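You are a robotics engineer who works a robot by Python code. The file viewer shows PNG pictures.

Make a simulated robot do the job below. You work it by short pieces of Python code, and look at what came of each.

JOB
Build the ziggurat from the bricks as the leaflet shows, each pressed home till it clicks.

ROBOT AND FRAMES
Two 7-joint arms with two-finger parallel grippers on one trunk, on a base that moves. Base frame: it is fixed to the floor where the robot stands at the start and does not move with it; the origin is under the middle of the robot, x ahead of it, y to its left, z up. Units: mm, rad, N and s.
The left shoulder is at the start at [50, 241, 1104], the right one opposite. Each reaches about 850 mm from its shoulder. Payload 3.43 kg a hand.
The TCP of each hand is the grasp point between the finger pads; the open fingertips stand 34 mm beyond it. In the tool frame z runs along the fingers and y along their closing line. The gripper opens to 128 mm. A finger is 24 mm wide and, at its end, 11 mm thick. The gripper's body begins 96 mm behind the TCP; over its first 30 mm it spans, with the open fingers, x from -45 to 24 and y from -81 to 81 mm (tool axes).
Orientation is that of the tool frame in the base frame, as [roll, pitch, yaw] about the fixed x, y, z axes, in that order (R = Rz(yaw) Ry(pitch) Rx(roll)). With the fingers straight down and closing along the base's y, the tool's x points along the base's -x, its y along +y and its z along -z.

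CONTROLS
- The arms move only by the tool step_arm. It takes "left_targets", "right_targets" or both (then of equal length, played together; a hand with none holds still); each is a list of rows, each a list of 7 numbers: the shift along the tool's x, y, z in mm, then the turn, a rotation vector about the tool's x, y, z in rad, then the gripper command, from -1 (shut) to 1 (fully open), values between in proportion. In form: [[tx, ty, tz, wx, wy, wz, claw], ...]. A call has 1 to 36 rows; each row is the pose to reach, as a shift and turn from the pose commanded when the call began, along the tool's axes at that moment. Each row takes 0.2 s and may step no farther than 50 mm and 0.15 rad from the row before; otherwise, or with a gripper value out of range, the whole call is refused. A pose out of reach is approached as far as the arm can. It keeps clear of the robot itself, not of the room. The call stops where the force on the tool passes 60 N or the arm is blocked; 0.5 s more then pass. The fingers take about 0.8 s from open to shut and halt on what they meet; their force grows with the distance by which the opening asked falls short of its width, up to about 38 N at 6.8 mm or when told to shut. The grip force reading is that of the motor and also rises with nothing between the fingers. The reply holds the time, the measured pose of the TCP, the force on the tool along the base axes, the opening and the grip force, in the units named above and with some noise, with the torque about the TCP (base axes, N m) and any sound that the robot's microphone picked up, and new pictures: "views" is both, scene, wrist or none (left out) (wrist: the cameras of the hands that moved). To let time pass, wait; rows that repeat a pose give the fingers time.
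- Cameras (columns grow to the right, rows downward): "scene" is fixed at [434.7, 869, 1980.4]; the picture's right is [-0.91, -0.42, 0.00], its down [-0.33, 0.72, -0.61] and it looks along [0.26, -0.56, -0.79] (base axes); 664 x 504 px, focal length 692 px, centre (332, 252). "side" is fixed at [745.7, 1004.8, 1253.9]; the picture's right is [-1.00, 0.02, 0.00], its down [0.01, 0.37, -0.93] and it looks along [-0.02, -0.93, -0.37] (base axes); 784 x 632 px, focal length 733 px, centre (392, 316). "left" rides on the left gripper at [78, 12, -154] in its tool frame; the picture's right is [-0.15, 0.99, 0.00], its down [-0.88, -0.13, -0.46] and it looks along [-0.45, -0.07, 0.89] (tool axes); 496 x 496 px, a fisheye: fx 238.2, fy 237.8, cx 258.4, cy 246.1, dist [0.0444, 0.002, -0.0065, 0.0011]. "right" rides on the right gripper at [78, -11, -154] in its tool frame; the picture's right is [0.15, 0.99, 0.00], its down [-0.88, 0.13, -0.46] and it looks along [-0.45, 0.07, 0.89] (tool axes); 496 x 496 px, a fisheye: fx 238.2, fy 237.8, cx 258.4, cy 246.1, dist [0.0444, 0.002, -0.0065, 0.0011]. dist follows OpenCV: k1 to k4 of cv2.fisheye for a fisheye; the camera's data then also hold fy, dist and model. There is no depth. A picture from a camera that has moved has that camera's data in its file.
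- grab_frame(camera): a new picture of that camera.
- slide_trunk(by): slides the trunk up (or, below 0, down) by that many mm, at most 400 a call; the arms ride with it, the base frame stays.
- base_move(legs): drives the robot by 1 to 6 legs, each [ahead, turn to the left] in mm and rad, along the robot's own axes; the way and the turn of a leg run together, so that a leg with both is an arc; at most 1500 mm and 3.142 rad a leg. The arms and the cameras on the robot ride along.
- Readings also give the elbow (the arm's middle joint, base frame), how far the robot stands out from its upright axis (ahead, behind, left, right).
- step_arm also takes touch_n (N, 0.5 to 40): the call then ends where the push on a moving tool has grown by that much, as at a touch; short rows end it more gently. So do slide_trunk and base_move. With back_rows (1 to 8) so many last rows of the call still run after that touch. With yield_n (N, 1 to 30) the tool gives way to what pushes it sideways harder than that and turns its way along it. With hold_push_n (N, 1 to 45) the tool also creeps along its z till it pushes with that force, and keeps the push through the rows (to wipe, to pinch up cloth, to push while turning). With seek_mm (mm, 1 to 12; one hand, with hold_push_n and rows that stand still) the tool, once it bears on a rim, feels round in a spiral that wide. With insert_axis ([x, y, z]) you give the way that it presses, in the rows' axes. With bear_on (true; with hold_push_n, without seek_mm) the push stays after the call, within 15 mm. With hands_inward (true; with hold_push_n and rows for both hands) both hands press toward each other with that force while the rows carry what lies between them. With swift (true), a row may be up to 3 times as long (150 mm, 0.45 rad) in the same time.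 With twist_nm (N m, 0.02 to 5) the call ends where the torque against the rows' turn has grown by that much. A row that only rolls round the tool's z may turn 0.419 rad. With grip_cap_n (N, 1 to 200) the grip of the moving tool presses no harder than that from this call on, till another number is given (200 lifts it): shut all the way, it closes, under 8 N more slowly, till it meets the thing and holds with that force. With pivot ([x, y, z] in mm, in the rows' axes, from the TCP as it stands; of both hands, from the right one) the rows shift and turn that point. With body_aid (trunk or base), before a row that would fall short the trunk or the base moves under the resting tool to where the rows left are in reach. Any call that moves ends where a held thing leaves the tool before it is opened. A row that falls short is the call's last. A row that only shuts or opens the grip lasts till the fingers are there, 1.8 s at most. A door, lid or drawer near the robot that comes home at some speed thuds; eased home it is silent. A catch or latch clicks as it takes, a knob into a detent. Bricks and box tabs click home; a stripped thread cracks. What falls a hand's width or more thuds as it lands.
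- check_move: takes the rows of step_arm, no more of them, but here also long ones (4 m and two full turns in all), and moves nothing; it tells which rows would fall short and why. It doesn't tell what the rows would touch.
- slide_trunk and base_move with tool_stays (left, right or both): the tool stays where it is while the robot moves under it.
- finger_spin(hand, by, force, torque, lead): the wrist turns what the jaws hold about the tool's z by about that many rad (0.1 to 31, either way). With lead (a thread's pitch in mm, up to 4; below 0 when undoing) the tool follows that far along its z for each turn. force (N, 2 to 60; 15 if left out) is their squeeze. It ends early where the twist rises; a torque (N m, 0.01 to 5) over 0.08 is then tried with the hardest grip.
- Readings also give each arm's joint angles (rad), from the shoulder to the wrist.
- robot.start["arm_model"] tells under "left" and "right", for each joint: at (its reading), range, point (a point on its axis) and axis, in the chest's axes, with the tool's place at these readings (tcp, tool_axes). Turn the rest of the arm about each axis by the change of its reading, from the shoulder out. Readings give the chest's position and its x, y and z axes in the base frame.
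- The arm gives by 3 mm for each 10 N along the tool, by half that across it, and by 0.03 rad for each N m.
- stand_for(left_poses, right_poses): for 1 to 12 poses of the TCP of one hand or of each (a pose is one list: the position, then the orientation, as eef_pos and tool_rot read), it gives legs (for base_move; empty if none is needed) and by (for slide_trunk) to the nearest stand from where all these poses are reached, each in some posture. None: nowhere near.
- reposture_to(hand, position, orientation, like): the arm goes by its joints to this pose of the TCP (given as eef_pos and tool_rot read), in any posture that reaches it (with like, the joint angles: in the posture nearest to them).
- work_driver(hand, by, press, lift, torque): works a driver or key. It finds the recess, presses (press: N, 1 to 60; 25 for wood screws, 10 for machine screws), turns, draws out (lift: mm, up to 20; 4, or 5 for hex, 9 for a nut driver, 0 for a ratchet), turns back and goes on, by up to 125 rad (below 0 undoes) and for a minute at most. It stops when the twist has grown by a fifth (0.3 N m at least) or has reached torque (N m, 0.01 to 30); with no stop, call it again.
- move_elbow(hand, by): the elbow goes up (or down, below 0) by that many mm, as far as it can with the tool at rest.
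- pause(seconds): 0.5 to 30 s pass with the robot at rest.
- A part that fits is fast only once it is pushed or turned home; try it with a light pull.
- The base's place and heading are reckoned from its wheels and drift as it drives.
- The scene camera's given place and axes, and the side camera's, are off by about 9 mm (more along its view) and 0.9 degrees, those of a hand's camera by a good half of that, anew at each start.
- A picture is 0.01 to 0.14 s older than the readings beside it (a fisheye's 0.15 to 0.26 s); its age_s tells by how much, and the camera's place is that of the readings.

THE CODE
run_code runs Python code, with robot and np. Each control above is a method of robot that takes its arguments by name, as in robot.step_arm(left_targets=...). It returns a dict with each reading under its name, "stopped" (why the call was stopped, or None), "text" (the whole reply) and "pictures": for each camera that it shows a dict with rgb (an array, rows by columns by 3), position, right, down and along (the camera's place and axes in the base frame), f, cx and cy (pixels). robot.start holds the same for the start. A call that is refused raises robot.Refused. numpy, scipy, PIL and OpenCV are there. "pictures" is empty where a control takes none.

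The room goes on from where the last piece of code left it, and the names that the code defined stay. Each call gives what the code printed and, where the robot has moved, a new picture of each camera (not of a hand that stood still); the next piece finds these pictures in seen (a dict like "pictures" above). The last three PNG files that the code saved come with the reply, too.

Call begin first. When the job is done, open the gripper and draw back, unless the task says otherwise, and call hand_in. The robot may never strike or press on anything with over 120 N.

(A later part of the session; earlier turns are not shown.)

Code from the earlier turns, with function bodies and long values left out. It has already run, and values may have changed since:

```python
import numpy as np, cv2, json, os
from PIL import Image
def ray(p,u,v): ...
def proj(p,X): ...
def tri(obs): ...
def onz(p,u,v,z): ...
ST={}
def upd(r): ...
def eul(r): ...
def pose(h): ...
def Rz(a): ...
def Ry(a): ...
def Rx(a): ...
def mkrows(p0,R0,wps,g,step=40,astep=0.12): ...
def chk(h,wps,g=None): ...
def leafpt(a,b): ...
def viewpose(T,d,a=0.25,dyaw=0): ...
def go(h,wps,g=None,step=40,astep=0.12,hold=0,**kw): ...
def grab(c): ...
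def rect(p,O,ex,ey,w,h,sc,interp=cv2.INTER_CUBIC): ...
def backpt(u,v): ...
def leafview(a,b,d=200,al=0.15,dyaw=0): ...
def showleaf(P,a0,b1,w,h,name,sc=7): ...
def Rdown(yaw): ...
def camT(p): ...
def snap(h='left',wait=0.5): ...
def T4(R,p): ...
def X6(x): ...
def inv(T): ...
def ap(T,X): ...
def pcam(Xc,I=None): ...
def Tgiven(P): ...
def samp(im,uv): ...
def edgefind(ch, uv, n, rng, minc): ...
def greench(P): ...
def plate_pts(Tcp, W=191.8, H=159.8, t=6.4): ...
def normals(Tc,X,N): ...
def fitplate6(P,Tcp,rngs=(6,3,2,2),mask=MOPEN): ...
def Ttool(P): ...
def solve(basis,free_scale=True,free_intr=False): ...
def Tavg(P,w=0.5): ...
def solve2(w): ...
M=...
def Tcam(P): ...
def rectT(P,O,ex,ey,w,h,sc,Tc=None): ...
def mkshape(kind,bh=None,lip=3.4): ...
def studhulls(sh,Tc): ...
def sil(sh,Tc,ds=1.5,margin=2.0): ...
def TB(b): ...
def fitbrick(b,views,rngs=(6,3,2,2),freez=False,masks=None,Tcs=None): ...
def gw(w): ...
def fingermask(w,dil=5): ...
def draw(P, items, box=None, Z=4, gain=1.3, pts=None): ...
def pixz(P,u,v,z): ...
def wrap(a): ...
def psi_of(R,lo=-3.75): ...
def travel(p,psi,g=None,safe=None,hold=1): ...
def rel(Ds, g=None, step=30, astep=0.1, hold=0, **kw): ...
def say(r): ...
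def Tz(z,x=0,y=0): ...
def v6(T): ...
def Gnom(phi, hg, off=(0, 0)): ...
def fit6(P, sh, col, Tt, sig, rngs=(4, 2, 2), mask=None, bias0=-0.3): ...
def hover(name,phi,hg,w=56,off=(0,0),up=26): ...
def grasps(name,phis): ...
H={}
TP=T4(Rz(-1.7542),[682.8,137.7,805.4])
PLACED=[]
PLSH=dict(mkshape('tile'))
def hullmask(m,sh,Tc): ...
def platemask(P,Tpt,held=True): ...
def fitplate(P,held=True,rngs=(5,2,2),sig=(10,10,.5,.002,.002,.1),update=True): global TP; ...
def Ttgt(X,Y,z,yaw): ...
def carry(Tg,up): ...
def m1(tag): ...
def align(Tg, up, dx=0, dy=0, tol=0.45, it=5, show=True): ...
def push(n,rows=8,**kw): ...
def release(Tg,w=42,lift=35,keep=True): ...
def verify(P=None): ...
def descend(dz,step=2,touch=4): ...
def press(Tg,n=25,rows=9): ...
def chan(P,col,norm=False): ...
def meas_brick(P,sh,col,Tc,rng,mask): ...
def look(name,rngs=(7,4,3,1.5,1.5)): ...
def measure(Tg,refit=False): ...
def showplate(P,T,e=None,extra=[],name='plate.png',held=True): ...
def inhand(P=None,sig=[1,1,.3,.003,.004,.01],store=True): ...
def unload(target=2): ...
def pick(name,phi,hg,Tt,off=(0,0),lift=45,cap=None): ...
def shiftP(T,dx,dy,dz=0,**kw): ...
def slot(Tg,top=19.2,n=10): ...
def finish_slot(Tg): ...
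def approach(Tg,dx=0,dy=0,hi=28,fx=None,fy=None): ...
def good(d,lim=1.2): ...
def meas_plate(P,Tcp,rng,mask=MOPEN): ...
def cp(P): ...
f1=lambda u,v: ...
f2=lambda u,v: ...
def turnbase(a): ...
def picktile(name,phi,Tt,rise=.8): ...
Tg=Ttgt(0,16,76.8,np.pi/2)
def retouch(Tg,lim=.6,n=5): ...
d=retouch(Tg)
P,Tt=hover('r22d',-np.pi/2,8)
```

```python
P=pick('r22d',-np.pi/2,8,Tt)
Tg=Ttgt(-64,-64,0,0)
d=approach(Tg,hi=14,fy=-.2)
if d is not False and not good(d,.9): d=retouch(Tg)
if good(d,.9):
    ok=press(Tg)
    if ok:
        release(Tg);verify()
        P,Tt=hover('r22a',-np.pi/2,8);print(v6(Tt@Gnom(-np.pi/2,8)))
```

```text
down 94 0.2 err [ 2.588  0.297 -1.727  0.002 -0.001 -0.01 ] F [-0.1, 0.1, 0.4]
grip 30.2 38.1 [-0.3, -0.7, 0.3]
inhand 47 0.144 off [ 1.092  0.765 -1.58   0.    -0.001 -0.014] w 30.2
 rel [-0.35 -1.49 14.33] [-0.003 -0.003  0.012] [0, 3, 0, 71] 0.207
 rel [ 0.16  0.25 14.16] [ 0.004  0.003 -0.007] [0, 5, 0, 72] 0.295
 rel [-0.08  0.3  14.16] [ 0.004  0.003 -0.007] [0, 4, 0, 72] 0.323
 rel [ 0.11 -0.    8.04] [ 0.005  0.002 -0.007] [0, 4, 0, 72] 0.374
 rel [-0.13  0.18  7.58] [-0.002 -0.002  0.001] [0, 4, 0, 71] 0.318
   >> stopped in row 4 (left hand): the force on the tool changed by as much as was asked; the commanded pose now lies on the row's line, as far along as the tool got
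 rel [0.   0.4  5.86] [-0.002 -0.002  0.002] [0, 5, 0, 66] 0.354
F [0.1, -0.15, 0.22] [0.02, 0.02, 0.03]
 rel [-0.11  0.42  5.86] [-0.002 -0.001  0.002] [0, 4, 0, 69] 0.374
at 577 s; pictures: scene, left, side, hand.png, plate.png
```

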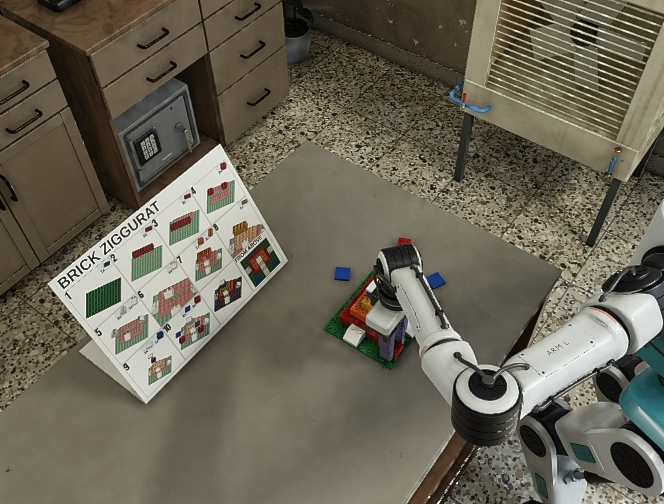

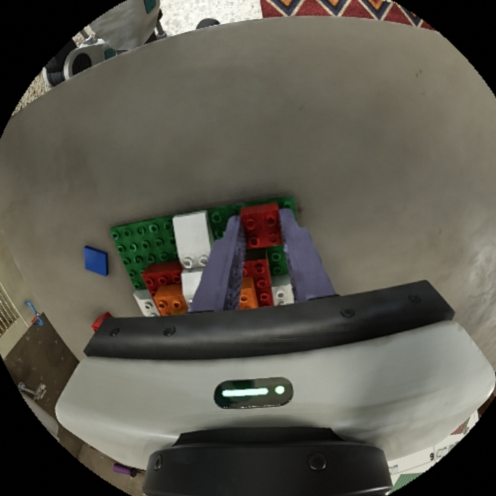

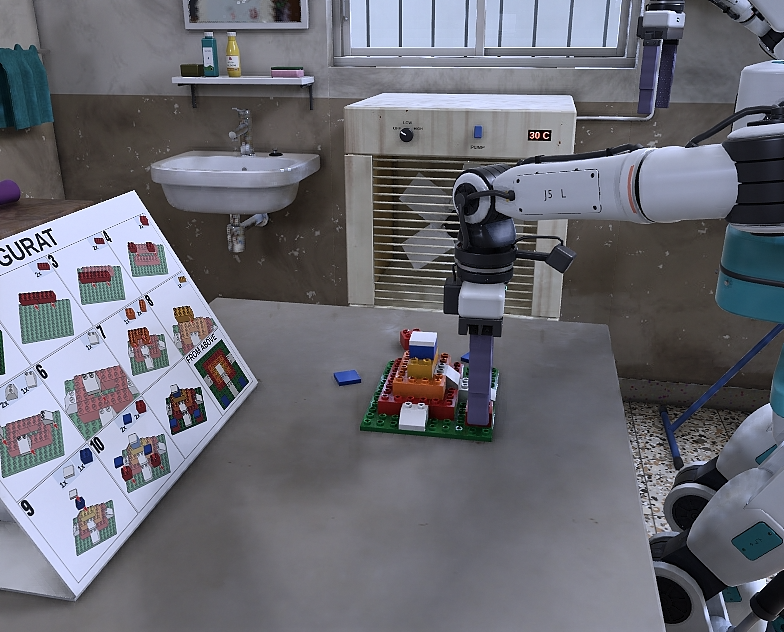

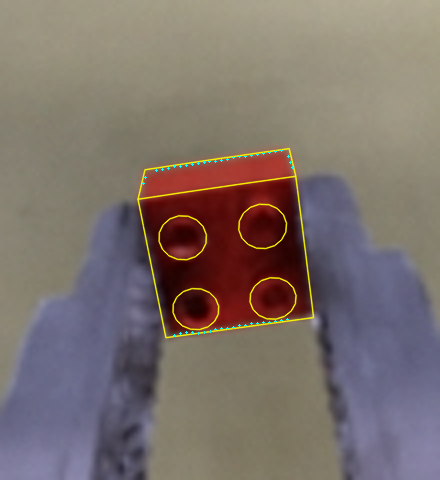

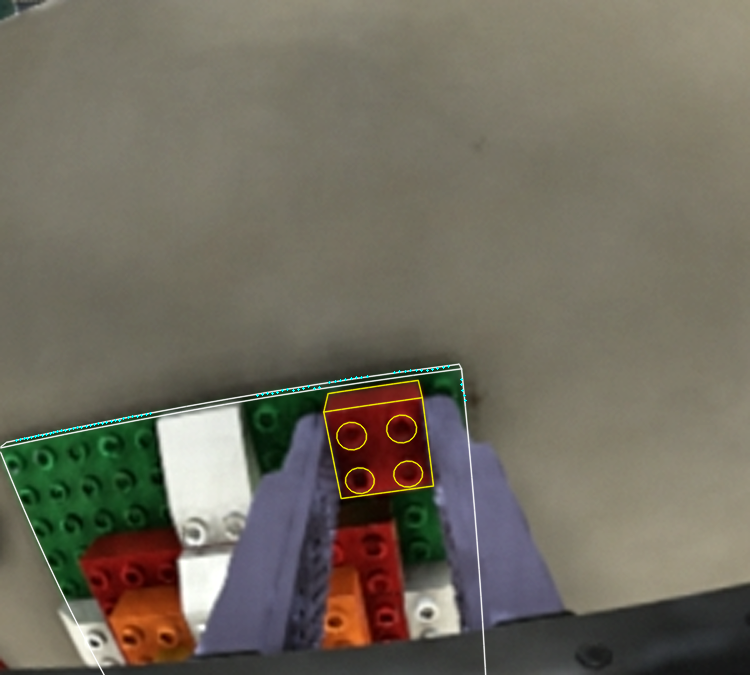

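```python
def studview(box,Z=7,sel=None):
    T=H['Tp'];P=H['P'];Mi=inv(M)
    st=np.array([q for q in PLSH['studs'] if q[1]<-32 and abs(q[0])>16 and (sel is None or sel(q))])
    items=[(dict(PLSH,studs=st),Mi@T,(255,255,255))]+[(sh,Mi@T@Tb,(0,255,255)) for nm,sh,col,Tb in PLACED if nm in('w23','wsB','wsC')]+[(H['sh'],Mi@H['T'],(255,255,0))]
    Image.fromarray(draw(P,items,box=box,Z=Z,gain=1.5)).save('a.png')
studview((140,185,175,130))
print(H['P']['tp'],Tavg(H['P'])[:3,3])
```

```text
[638.1 209.4 852.6] [638.752 209.815 852.678]
at 577 s; pictures: a.png
```

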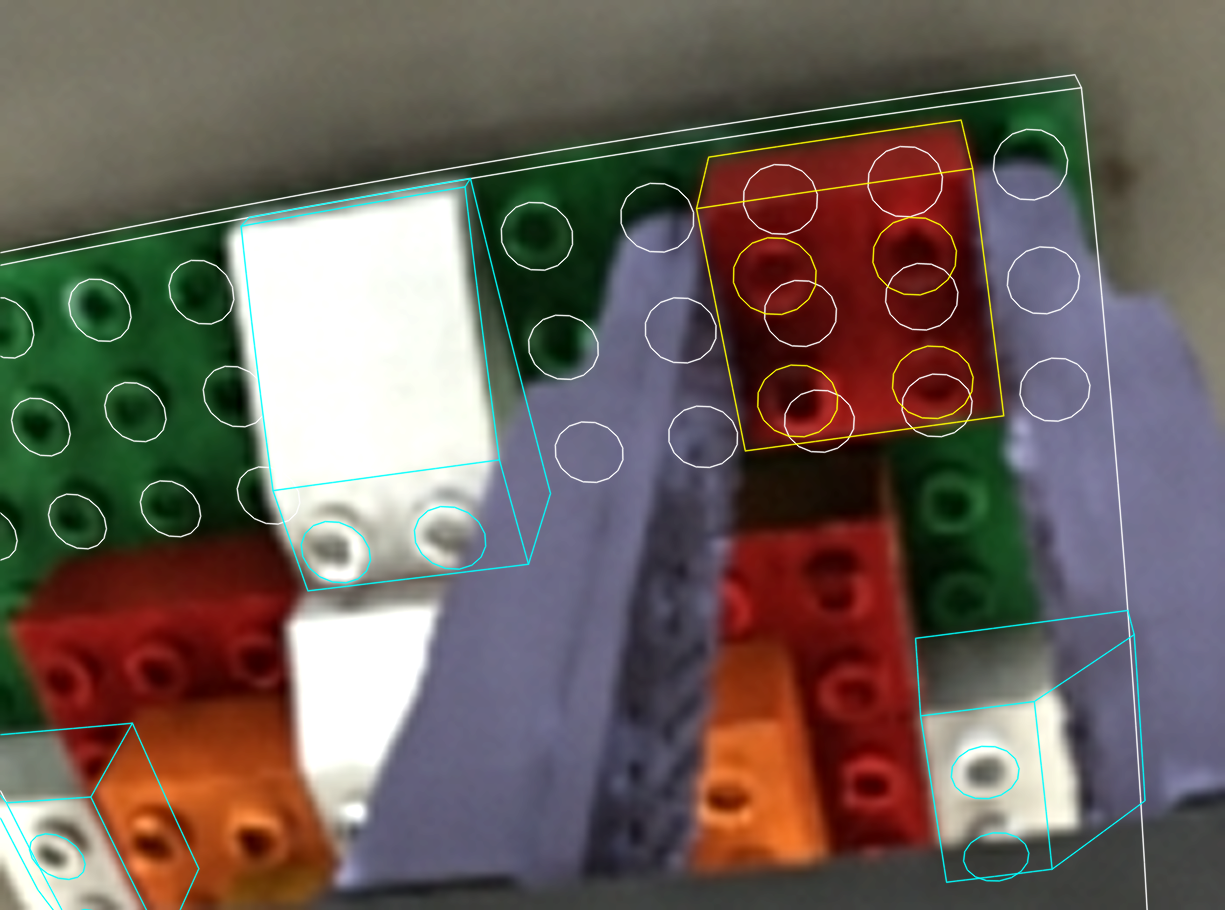

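```python
T=H['Tp']
for i in range(4):
    T,d,w=measure(Tg)
    if abs(d[1]+.25)<.35 and abs(d[0])<.5: break
    shiftP(T,-d[0]*.6,-(d[1]+.25)*.7,.8,hold=1);descend(5,step=.7,touch=3)
if np.hypot(d[0],d[1]+.25)<.8:
    ok=press(Tg)
    print(ok)
```

```text
rel [0.07 0.44 5.86] [-0.002 -0.001  0.002] [0, 5, 0, 69] 0.349
   >> stopped in row 5 (left hand): the force on the tool changed by as much as was asked; the commanded pose now lies on the row's line, as far along as the tool got
 rel [0.38 0.3  5.61] [-0.002 -0.002  0.   ] [0, 5, 0, 70] 0.35
   >> stopped in row 6 (left hand): the force on the tool changed by as much as was asked; the commanded pose now lies on the row's line, as far along as the tool got
 rel [-0.16  0.11  5.46] [-0.002 -0.002 -0.002] [0, 5, 0, 69] 0.488
   >> stopped in row 7 (left hand): the force on the tool changed by as much as was asked; the commanded pose now lies on the row's line, as far along as the tool got
 rel [ 0.3  -1.27  4.79] [-0.003 -0.002  0.001] [0, 4, 0, 54] 0.415
   >> stopped in row 5 (left hand): the force on the tool changed by as much as was asked; the commanded pose now lies on the row's line, as far along as the tool got
at 587 s; pictures: scene, side
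```

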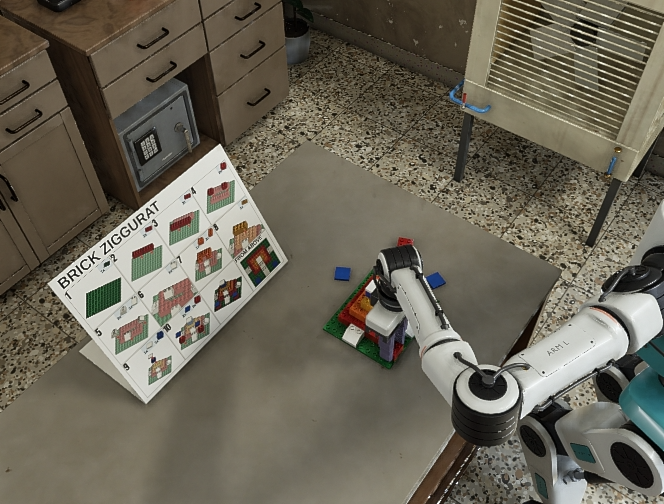

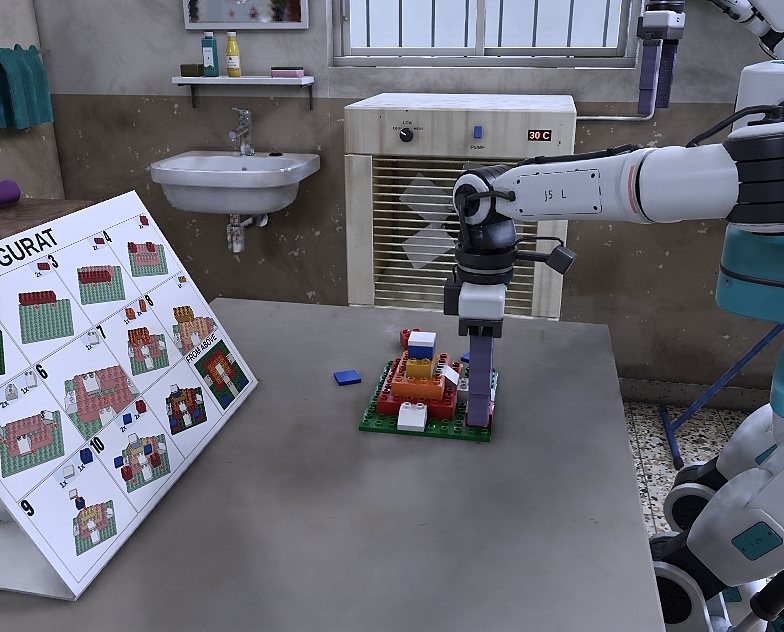

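```python
T,d,w=measure(Tg);print(ST['left_mean force'],ST['left_torque'],Tavg(H['P'])[:3,3],TP[:3,3])
inhand(H['P'],store=False)
studview((140,185,175,130))
```

```text
rel [ 0.25 -1.05  4.05] [-0.003 -0.001  0.   ] [0, 4, 0, 54] 0.409
[-0.16, 0.14, -0.05] [0.0, -0.03, -0.07] [637.549 209.244 850.864] [690.409 136.739 805.4  ]
inhand 46 0.176 off [ 0.839  0.783 -1.604  0.    -0.001 -0.014] w 30.2
at 588 s; pictures: scene, side, hand.png, a.png
```

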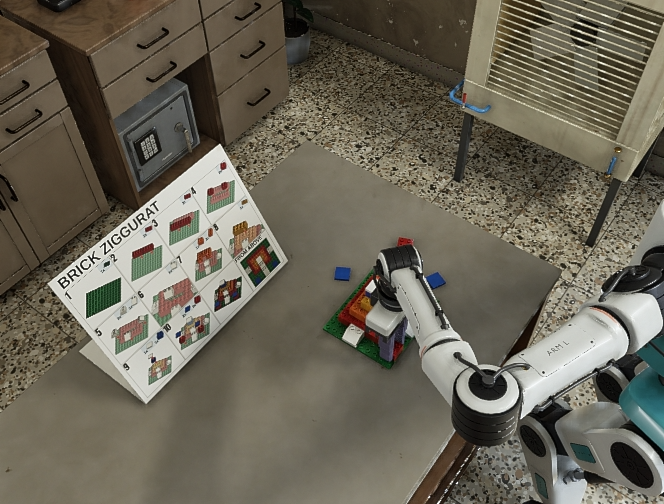

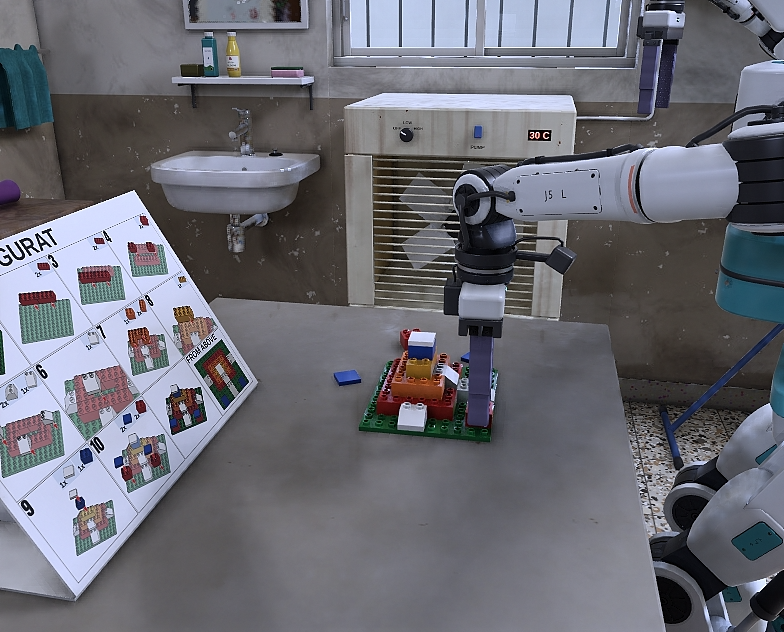

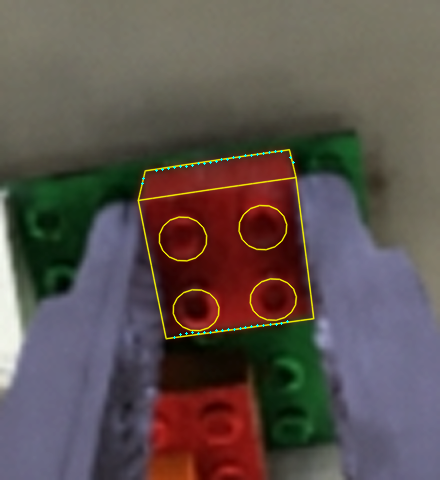

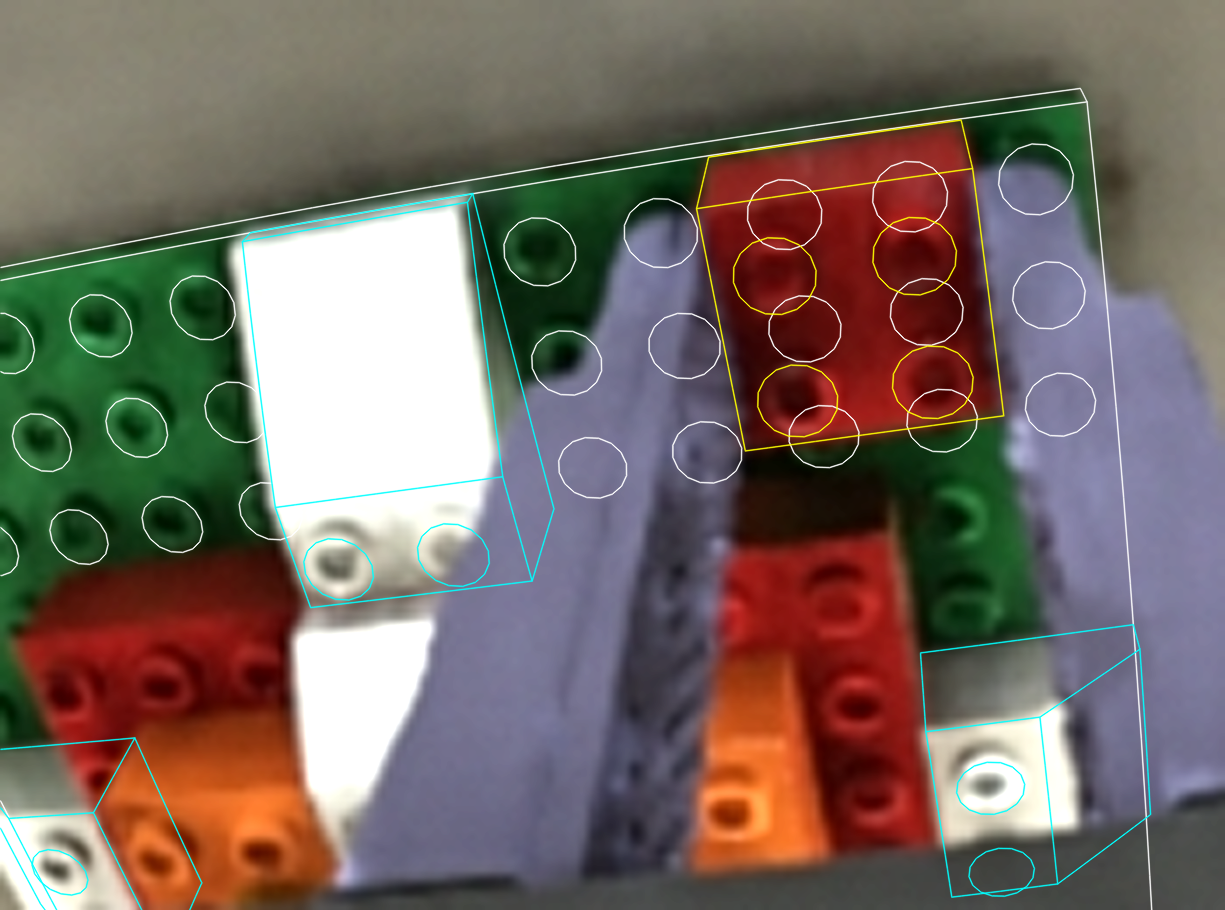

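```python
ok=press(Tg)
if ok:
    release(Tg);verify()
    P,Tt=hover('r22a',-np.pi/2,8);print(v6(Tt@Gnom(-np.pi/2,8)))
```

```text
>> heard: click
push [-3.6, 2.7, 25.1] [-2.44, 1.81, 19.79] [637.9, 209.7, 847.6] w 30.2
 rel [ 0.3  -1.21  1.5 ] [0.001 0.001 0.001] [0, 4, 0, 51] 0.262
CLICK True [-3.53, 2.4, 25.14]
at 590 s; pictures: scene, left, side
```

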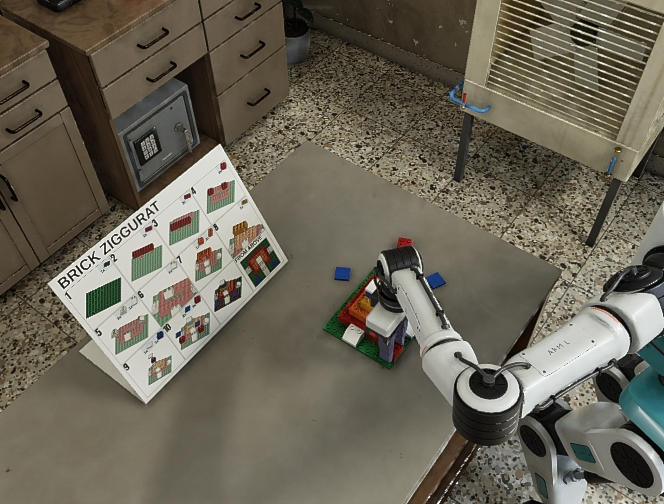

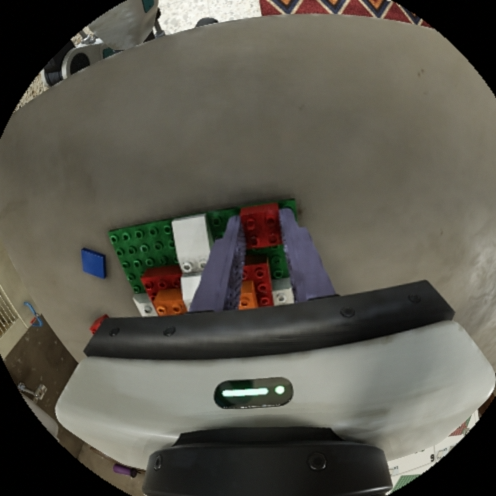

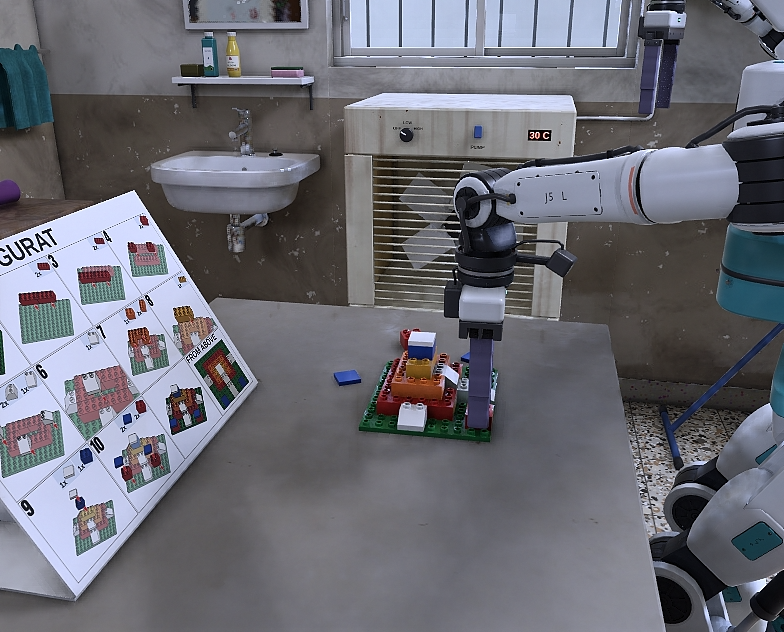

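```python
release(Tg)
travel([690,175,965],-0.18)
P,T=verify()
nm,sh,col,Tb=PLACED[-1];m=fingermask(P['w'])
T2,info,e=fit6(P,sh,col,T@Tb,[1,1,1,.01,.01,.02],mask=m);print(info)
P,Tt=hover('r22a',-np.pi/2,8);print(v6(Tt@Gnom(-np.pi/2,8)))
```

```text
unloaded [0.97, 0.91, 3.1]
open 42.5 [0.0, -0.7, 0.4]
plate {'n': [52, 36, 16, 48], 'rms': 0.26, 'x': [0.873, -0.06, 0.196, 0.001, 0.0, -0.002, -0.193]} [691.001 136.417 805.4  ]
{'n': 59, 'rms': 0.262, 'med': 0.18, 'x': [0.014, -0.334, 0.267, -0.001, 0.0, 0.003, 0.017]}
look r22a {'n': 81, 'rms': 0.134, 'med': 0.083, 'x': [-1.493, 0.575, 0.002, 0.0, 0.0, 0.003, -0.24]}
[-3.163  0.683 25.835  0.001  0.001 -0.009]
at 599 s; pictures: scene, left, side, plate.png, look.png
```

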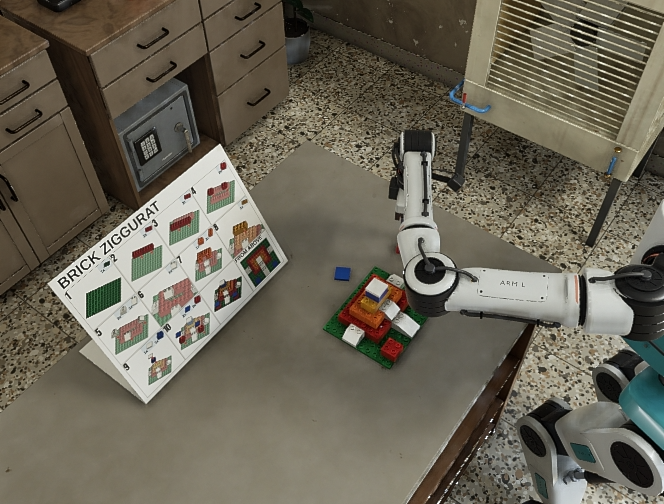

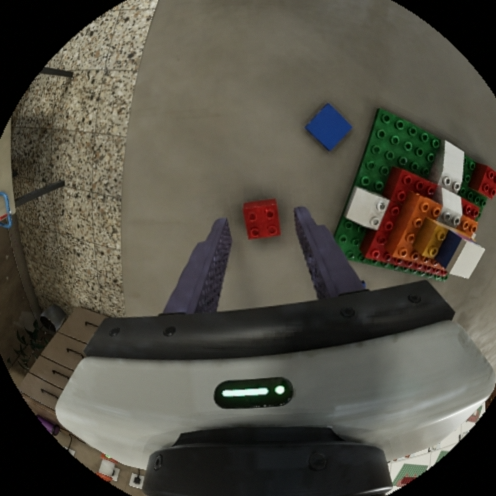

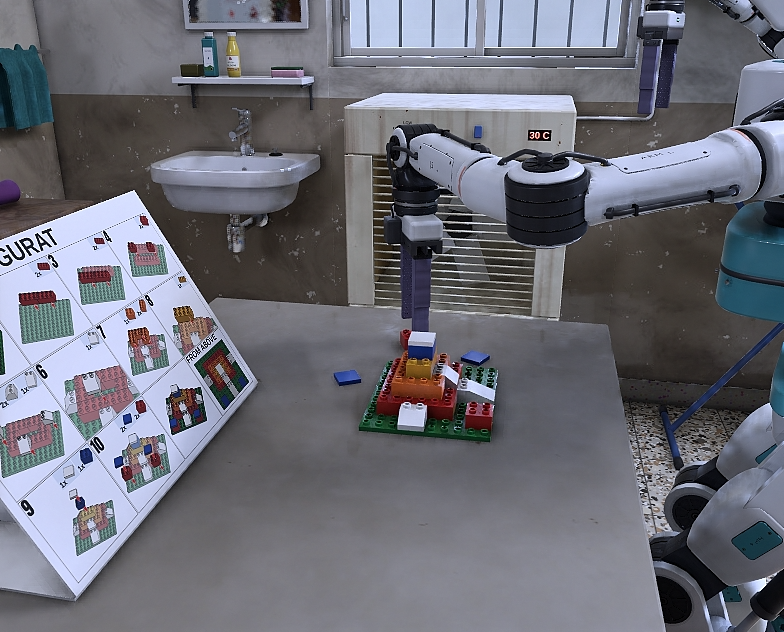

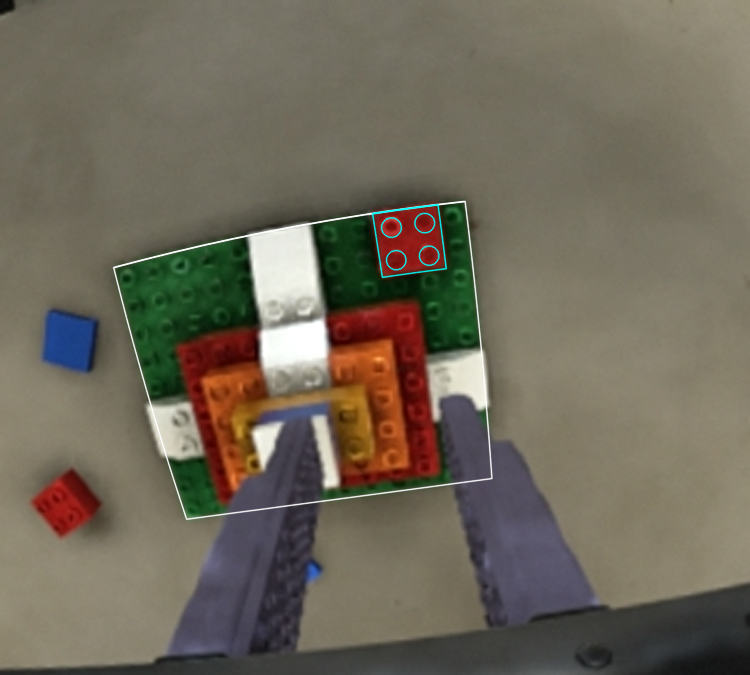

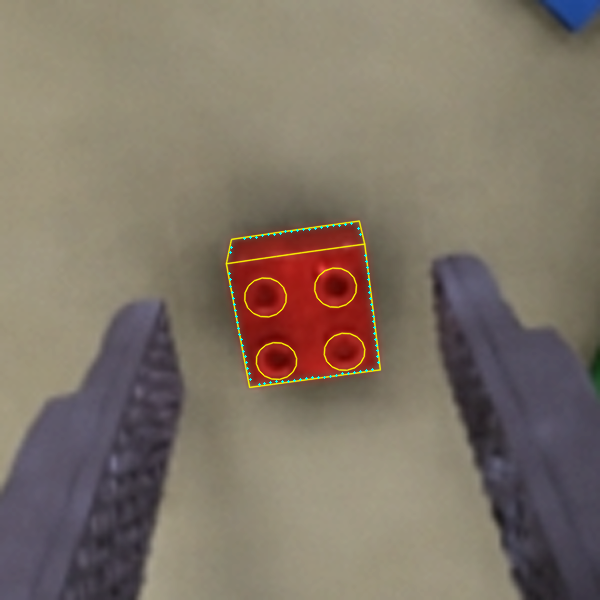

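```python
P=pick('r22a',-np.pi/2,8,Tt)
Tg=Ttgt(64,-64,0,np.pi)
d=approach(Tg,hi=14)
if d is not False and not good(d,.8): d=retouch(Tg)
if good(d,.9):
    ok=press(Tg)
    if ok:
        release(Tg);verify()
grasps('btileB',[0,np.pi/2,np.pi,-np.pi/2]);grasps('btileA',[0,np.pi/2,np.pi,-np.pi/2])
```

```text
down 93 0.195 err [ 2.859  0.943 -1.077  0.002 -0.    -0.009] F [0.2, 0.1, 1.2]
grip 30.6 38.2 [0.8, -0.8, 0.1]
inhand 49 0.143 off [ 1.255  0.808 -1.173  0.     0.    -0.012] w 30.6
 rel [-1.93  2.12 13.58] [ 0.004 -0.005 -0.003] [50, 0, 92, 11] 0.166
 rel [ 0.91  0.33 13.48] [-0.001  0.001 -0.004] [46, 0, 92, 8] 0.144
 rel [-0.1  -0.21 13.16] [-0.001  0.002 -0.003] [48, 0, 92, 10] 0.136
 rel [-0.62  0.41  7.72] [-0.001  0.001 -0.004] [50, 0, 92, 9] 0.171
 rel [-0.15 -0.5   8.06] [ 0.003 -0.002  0.003] [50, 0, 92, 9] 0.195
   >> stopped in row 5 (left hand): the force on the tool changed by as much as was asked; the commanded pose now lies on the row's line, as far along as the tool got
 rel [ 0.36 -0.09  5.34] [ 0.002 -0.002  0.003] [48, 0, 92, 10] 0.158
F [0.34, -0.08, 0.3] [0.01, 0.0, 0.01]
 rel [ 0.35 -0.07  5.32] [ 0.002 -0.002  0.004] [48, 0, 92, 10] 0.122
btileB 0 psi -2.2
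btileB 1.57 psi -0.63
btileB 3.14 psi 0.95
btileB -1.57 psi 2.52
btileA 0 psi 1.91
btileA 1.57 psi -2.8
btileA 3.14 psi -1.23
btileA -1.57 psi 0.34
at 619 s; pictures: scene, left, side, hand.png, plate.png
```

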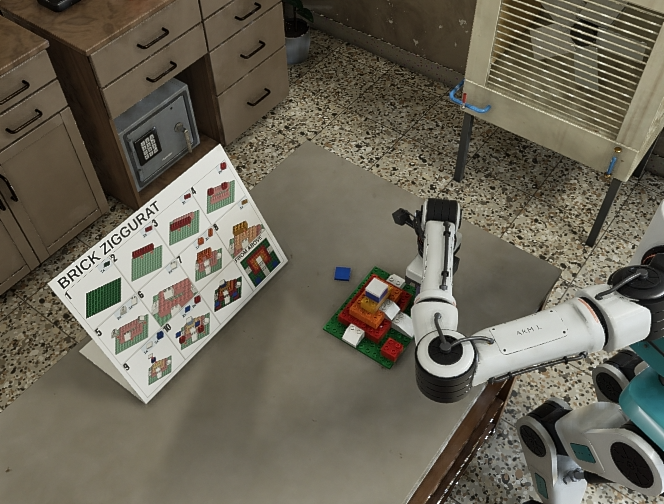

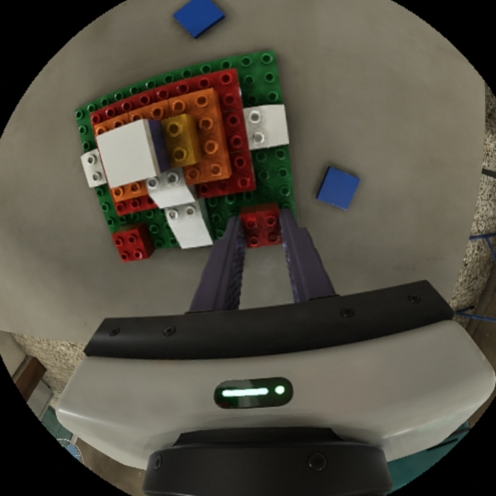

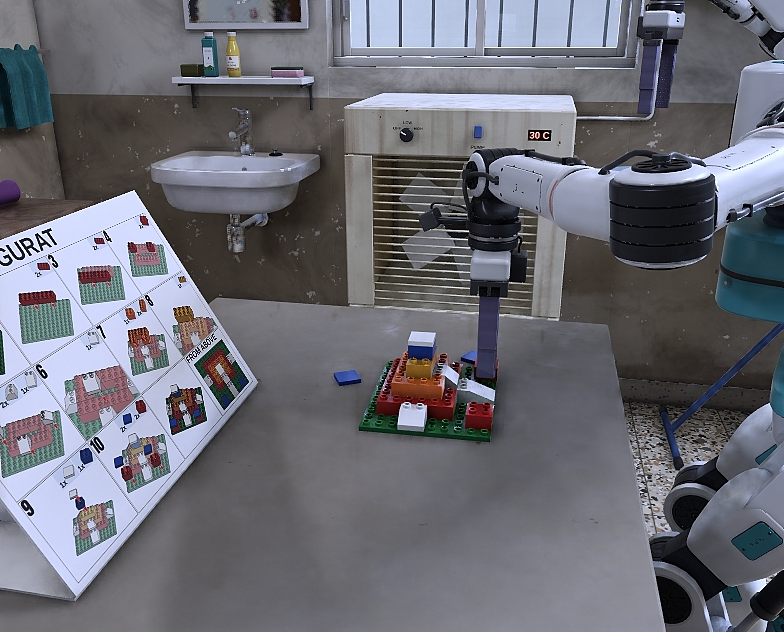

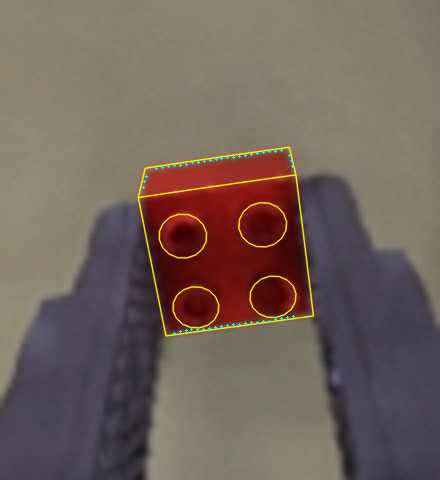

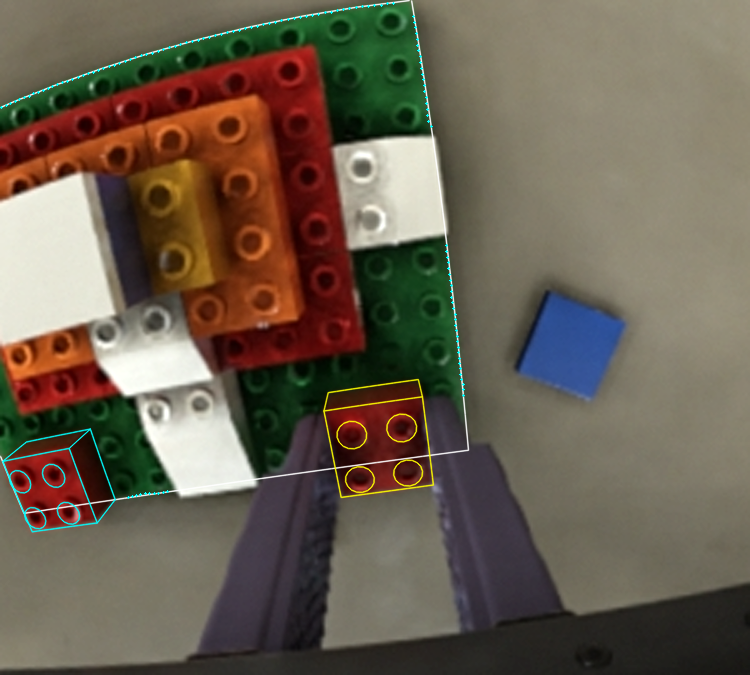

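```python
r=push(25,9);click='click' in r['text'];T,d,w=measure(Tg)
if click and d[2]<1.8:
    release(Tg);verify()
    P,Tt=hover('btileB',np.pi/2,1,w=52);print(v6(Tt@Gnom(np.pi/2,1)))
```

```text
push [-1.7, 3.5, 24.6] [-2.52, 3.25, 21.8] [614.6, 83.3, 852.5] w 30.6
 rel [ 0.35 -0.13  5.53] [ 0.007 -0.002  0.003] [48, 0, 92, 10] 0.137
at 621 s; pictures: scene, side
```

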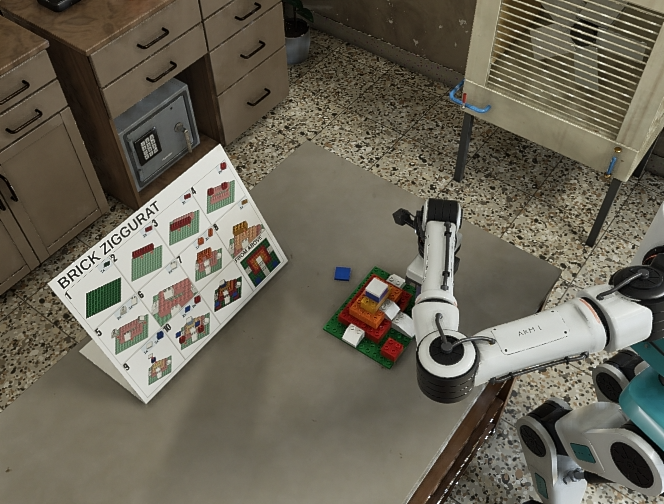

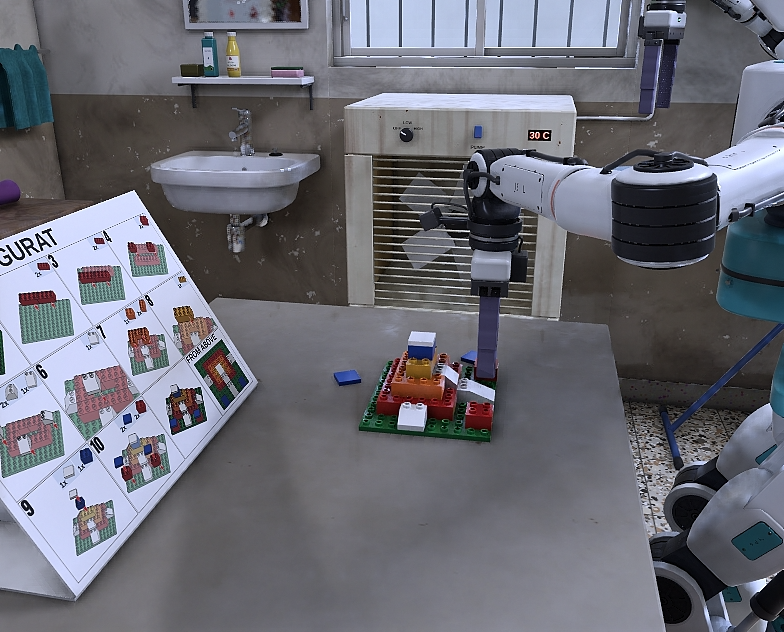

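```python
unload(0)
T,d,w=measure(Tg);inhand(H['P'],store=False);print(H['info'])
T2,info,e=fit6(H['P'],H['sh'],H['col'],H['T'],[2,2,2,.03,.03,.03]);print('free',info)
studview((190,160,125,110),Z=9,sel=lambda q:q[0]>0)
```

```text
unloaded [-0.04, -0.08, -0.07]
 rel [ 0.08 -1.19  5.92] [ 0.001 -0.001  0.003] [49, 0, 92, 9] 0.184
inhand 49 0.153 off [ 1.274  0.828 -1.162  0.     0.    -0.012] w 30.6
{'n': 49, 'rms': 0.153, 'med': 0.072, 'x': [-0.02, -0.017, -0.011, 0.0, -0.0, -0.001, -0.293]}
free {'n': 49, 'rms': 0.148, 'med': 0.082, 'x': [0.012, 0.095, -0.215, 0.004, -0.001, -0.002, -0.275]}
at 625 s; pictures: scene, side, hand.png, a.png
```

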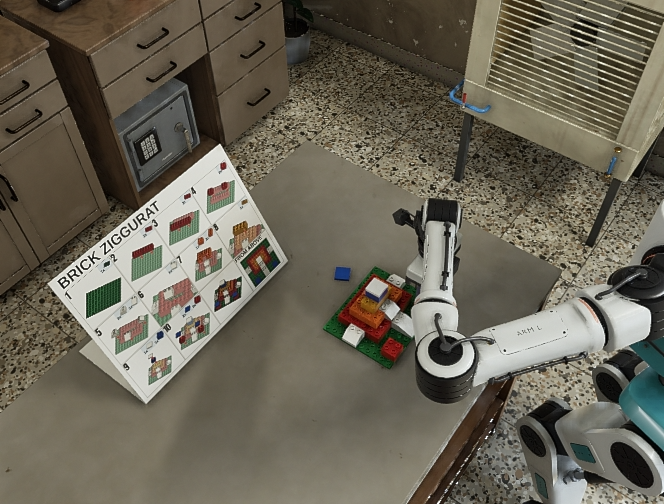

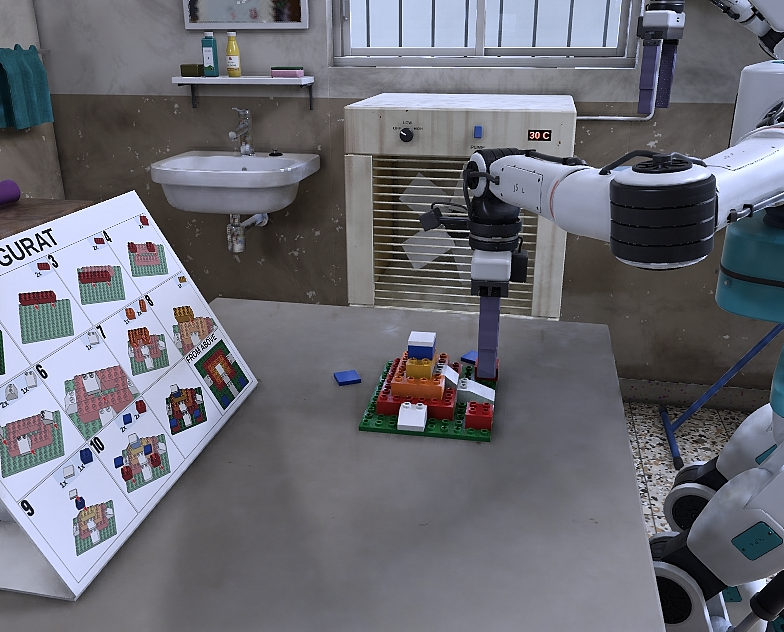

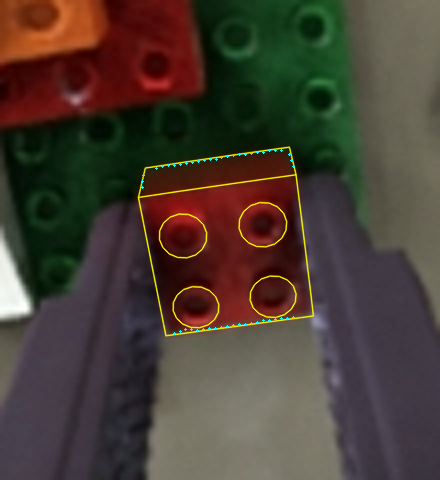

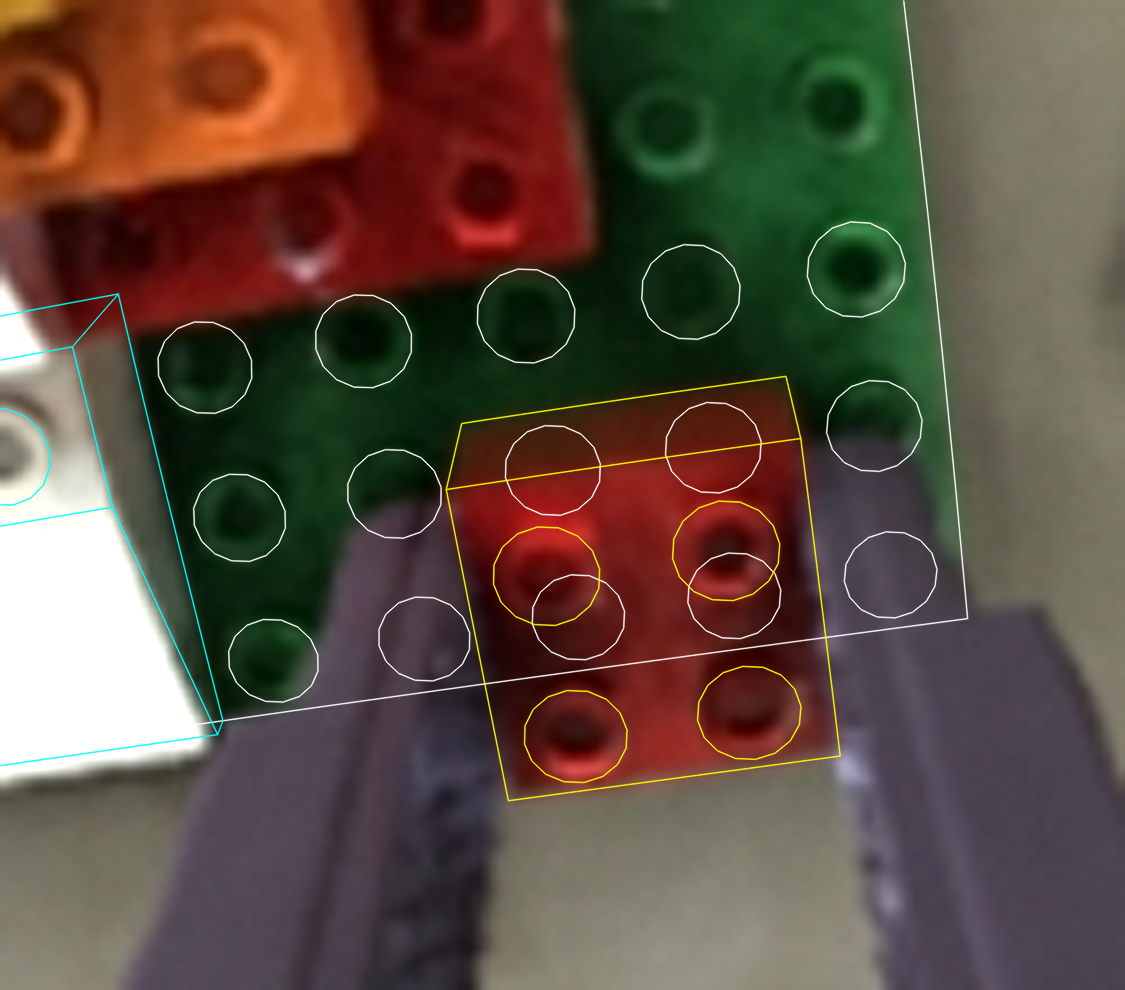

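```python
def seat(Tg,ax=0,ay=0,zin=4.7,n=8):
    T,d,w=measure(Tg)
    for i in range(n):
        if d[2]<zin: return d
        shiftP(T,-(d[0]-ax)*.7,-(d[1]-ay)*.7,.5,hold=1);descend(5,step=.6,touch=3);T,d,w=measure(Tg)
    return d
d=seat(Tg,0,.4)
if d[2]<4.7:
    r=push(25,9);click='click' in r['text'];T,d,w=measure(Tg)
```

```text
rel [ 0.08 -1.19  5.91] [ 0.001 -0.001  0.003] [48, 0, 92, 9] 0.159
   >> stopped in row 6 (left hand): the force on the tool changed by as much as was asked; the commanded pose now lies on the row's line, as far along as the tool got
 rel [-0.08  0.56  5.28] [ 0.002 -0.003  0.001] [48, 0, 92, 11] 0.155
   >> stopped in row 6 (left hand): the force on the tool changed by as much as was asked; the commanded pose now lies on the row's line, as far along as the tool got
 rel [-0.1   0.52  5.34] [ 0.002 -0.002 -0.   ] [48, 0, 92, 11] 0.153
   >> stopped in row 5 (left hand): the force on the tool changed by as much as was asked; the commanded pose now lies on the row's line, as far along as the tool got
 rel [-0.1   0.53  5.33] [ 0.002 -0.003 -0.   ] [48, 0, 92, 11] 0.158
   >> stopped in row 6 (left hand): the force on the tool changed by as much as was asked; the commanded pose now lies on the row's line, as far along as the tool got
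 rel [-0.1   0.53  5.33] [ 0.002 -0.003 -0.   ] [48, 0, 92, 11] 0.152
   >> stopped in row 5 (left hand): the force on the tool changed by as much as was asked; the commanded pose now lies on the row's line, as far along as the tool got
 rel [-0.13  0.52  5.29] [ 0.002 -0.002 -0.   ] [48, 0, 92, 10] 0.16
   >> stopped in row 5 (left hand): the force on the tool changed by as much as was asked; the commanded pose now lies on the row's line, as far along as the tool got
 rel [-0.08  0.58  4.82] [ 0.003 -0.002 -0.001] [48, 0, 92, 9] 0.145
   >> stopped in row 6 (left hand): the force on the tool changed by as much as was asked; the commanded pose now lies on the row's line, as far along as the tool got
 rel [-0.09  0.58  4.82] [ 0.003 -0.002 -0.001] [48, 0, 92, 9] 0.145
   >> stopped in row 5 (left hand): the force on the tool changed by as much as was asked; the commanded pose now lies on the row's line, as far along as the tool got
 rel [-0.05  0.61  4.79] [ 0.003 -0.002 -0.001] [48, 0, 92, 9] 0.157
at 646 s; pictures: scene, side
```

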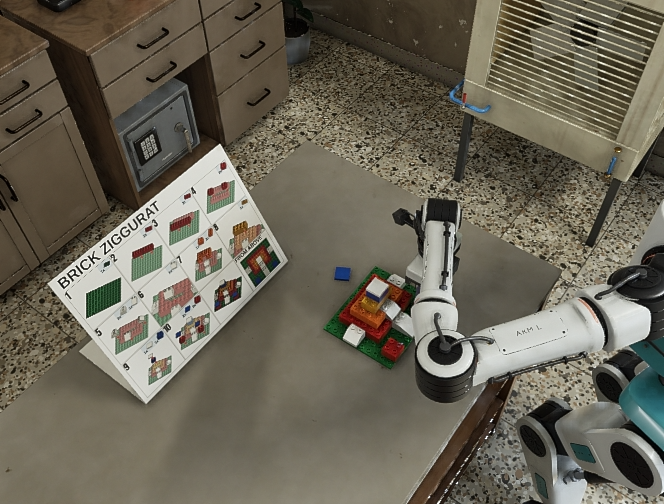

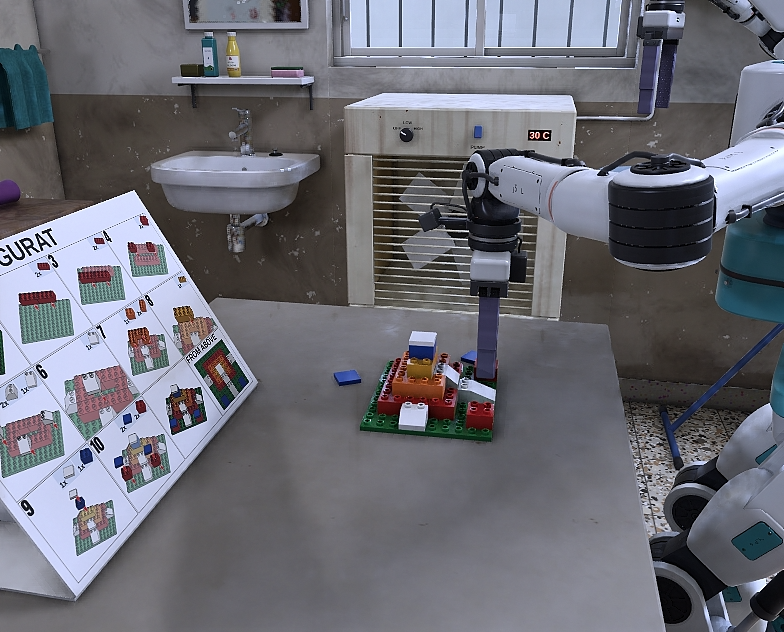

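```python
r=push(25,9);click='click' in r['text'];T,d,w=measure(Tg)
if click and d[2]<2.0:
    release(Tg);verify()
    P,Tt=hover('btileB',np.pi/2,1,w=52);print(v6(Tt@Gnom(np.pi/2,1)))
```

```text
>> heard: click
push [-2.3, 3.5, 23.7] [-2.39, 3.56, 19.85] [613.1, 82.7, 848.2] w 30.6
 rel [-0.01  0.76  1.39] [ 0.004 -0.002 -0.001] [48, 0, 92, 7] 0.134
  unloaded [-0.68, 0.51, 3.16]
open 42.4 [0.0, 0.2, -0.2]
plate {'n': [49, 0, 92, 11], 'rms': 0.143, 'x': [-0.655, 0.932, 0.117, -0.0, 0.0, -0.001, -0.235]} [687.958 134.856 805.4  ]
look btileB {'n': 77, 'rms': 0.234, 'med': 0.201, 'x': [2.304, -0.004, -0.013, 0.0, -0.0, -0.004, -0.298]}
[ 0.288  3.673 26.172  0.004  0.001  0.004]
at 659 s; pictures: scene, left, side, plate.png, look.png
```

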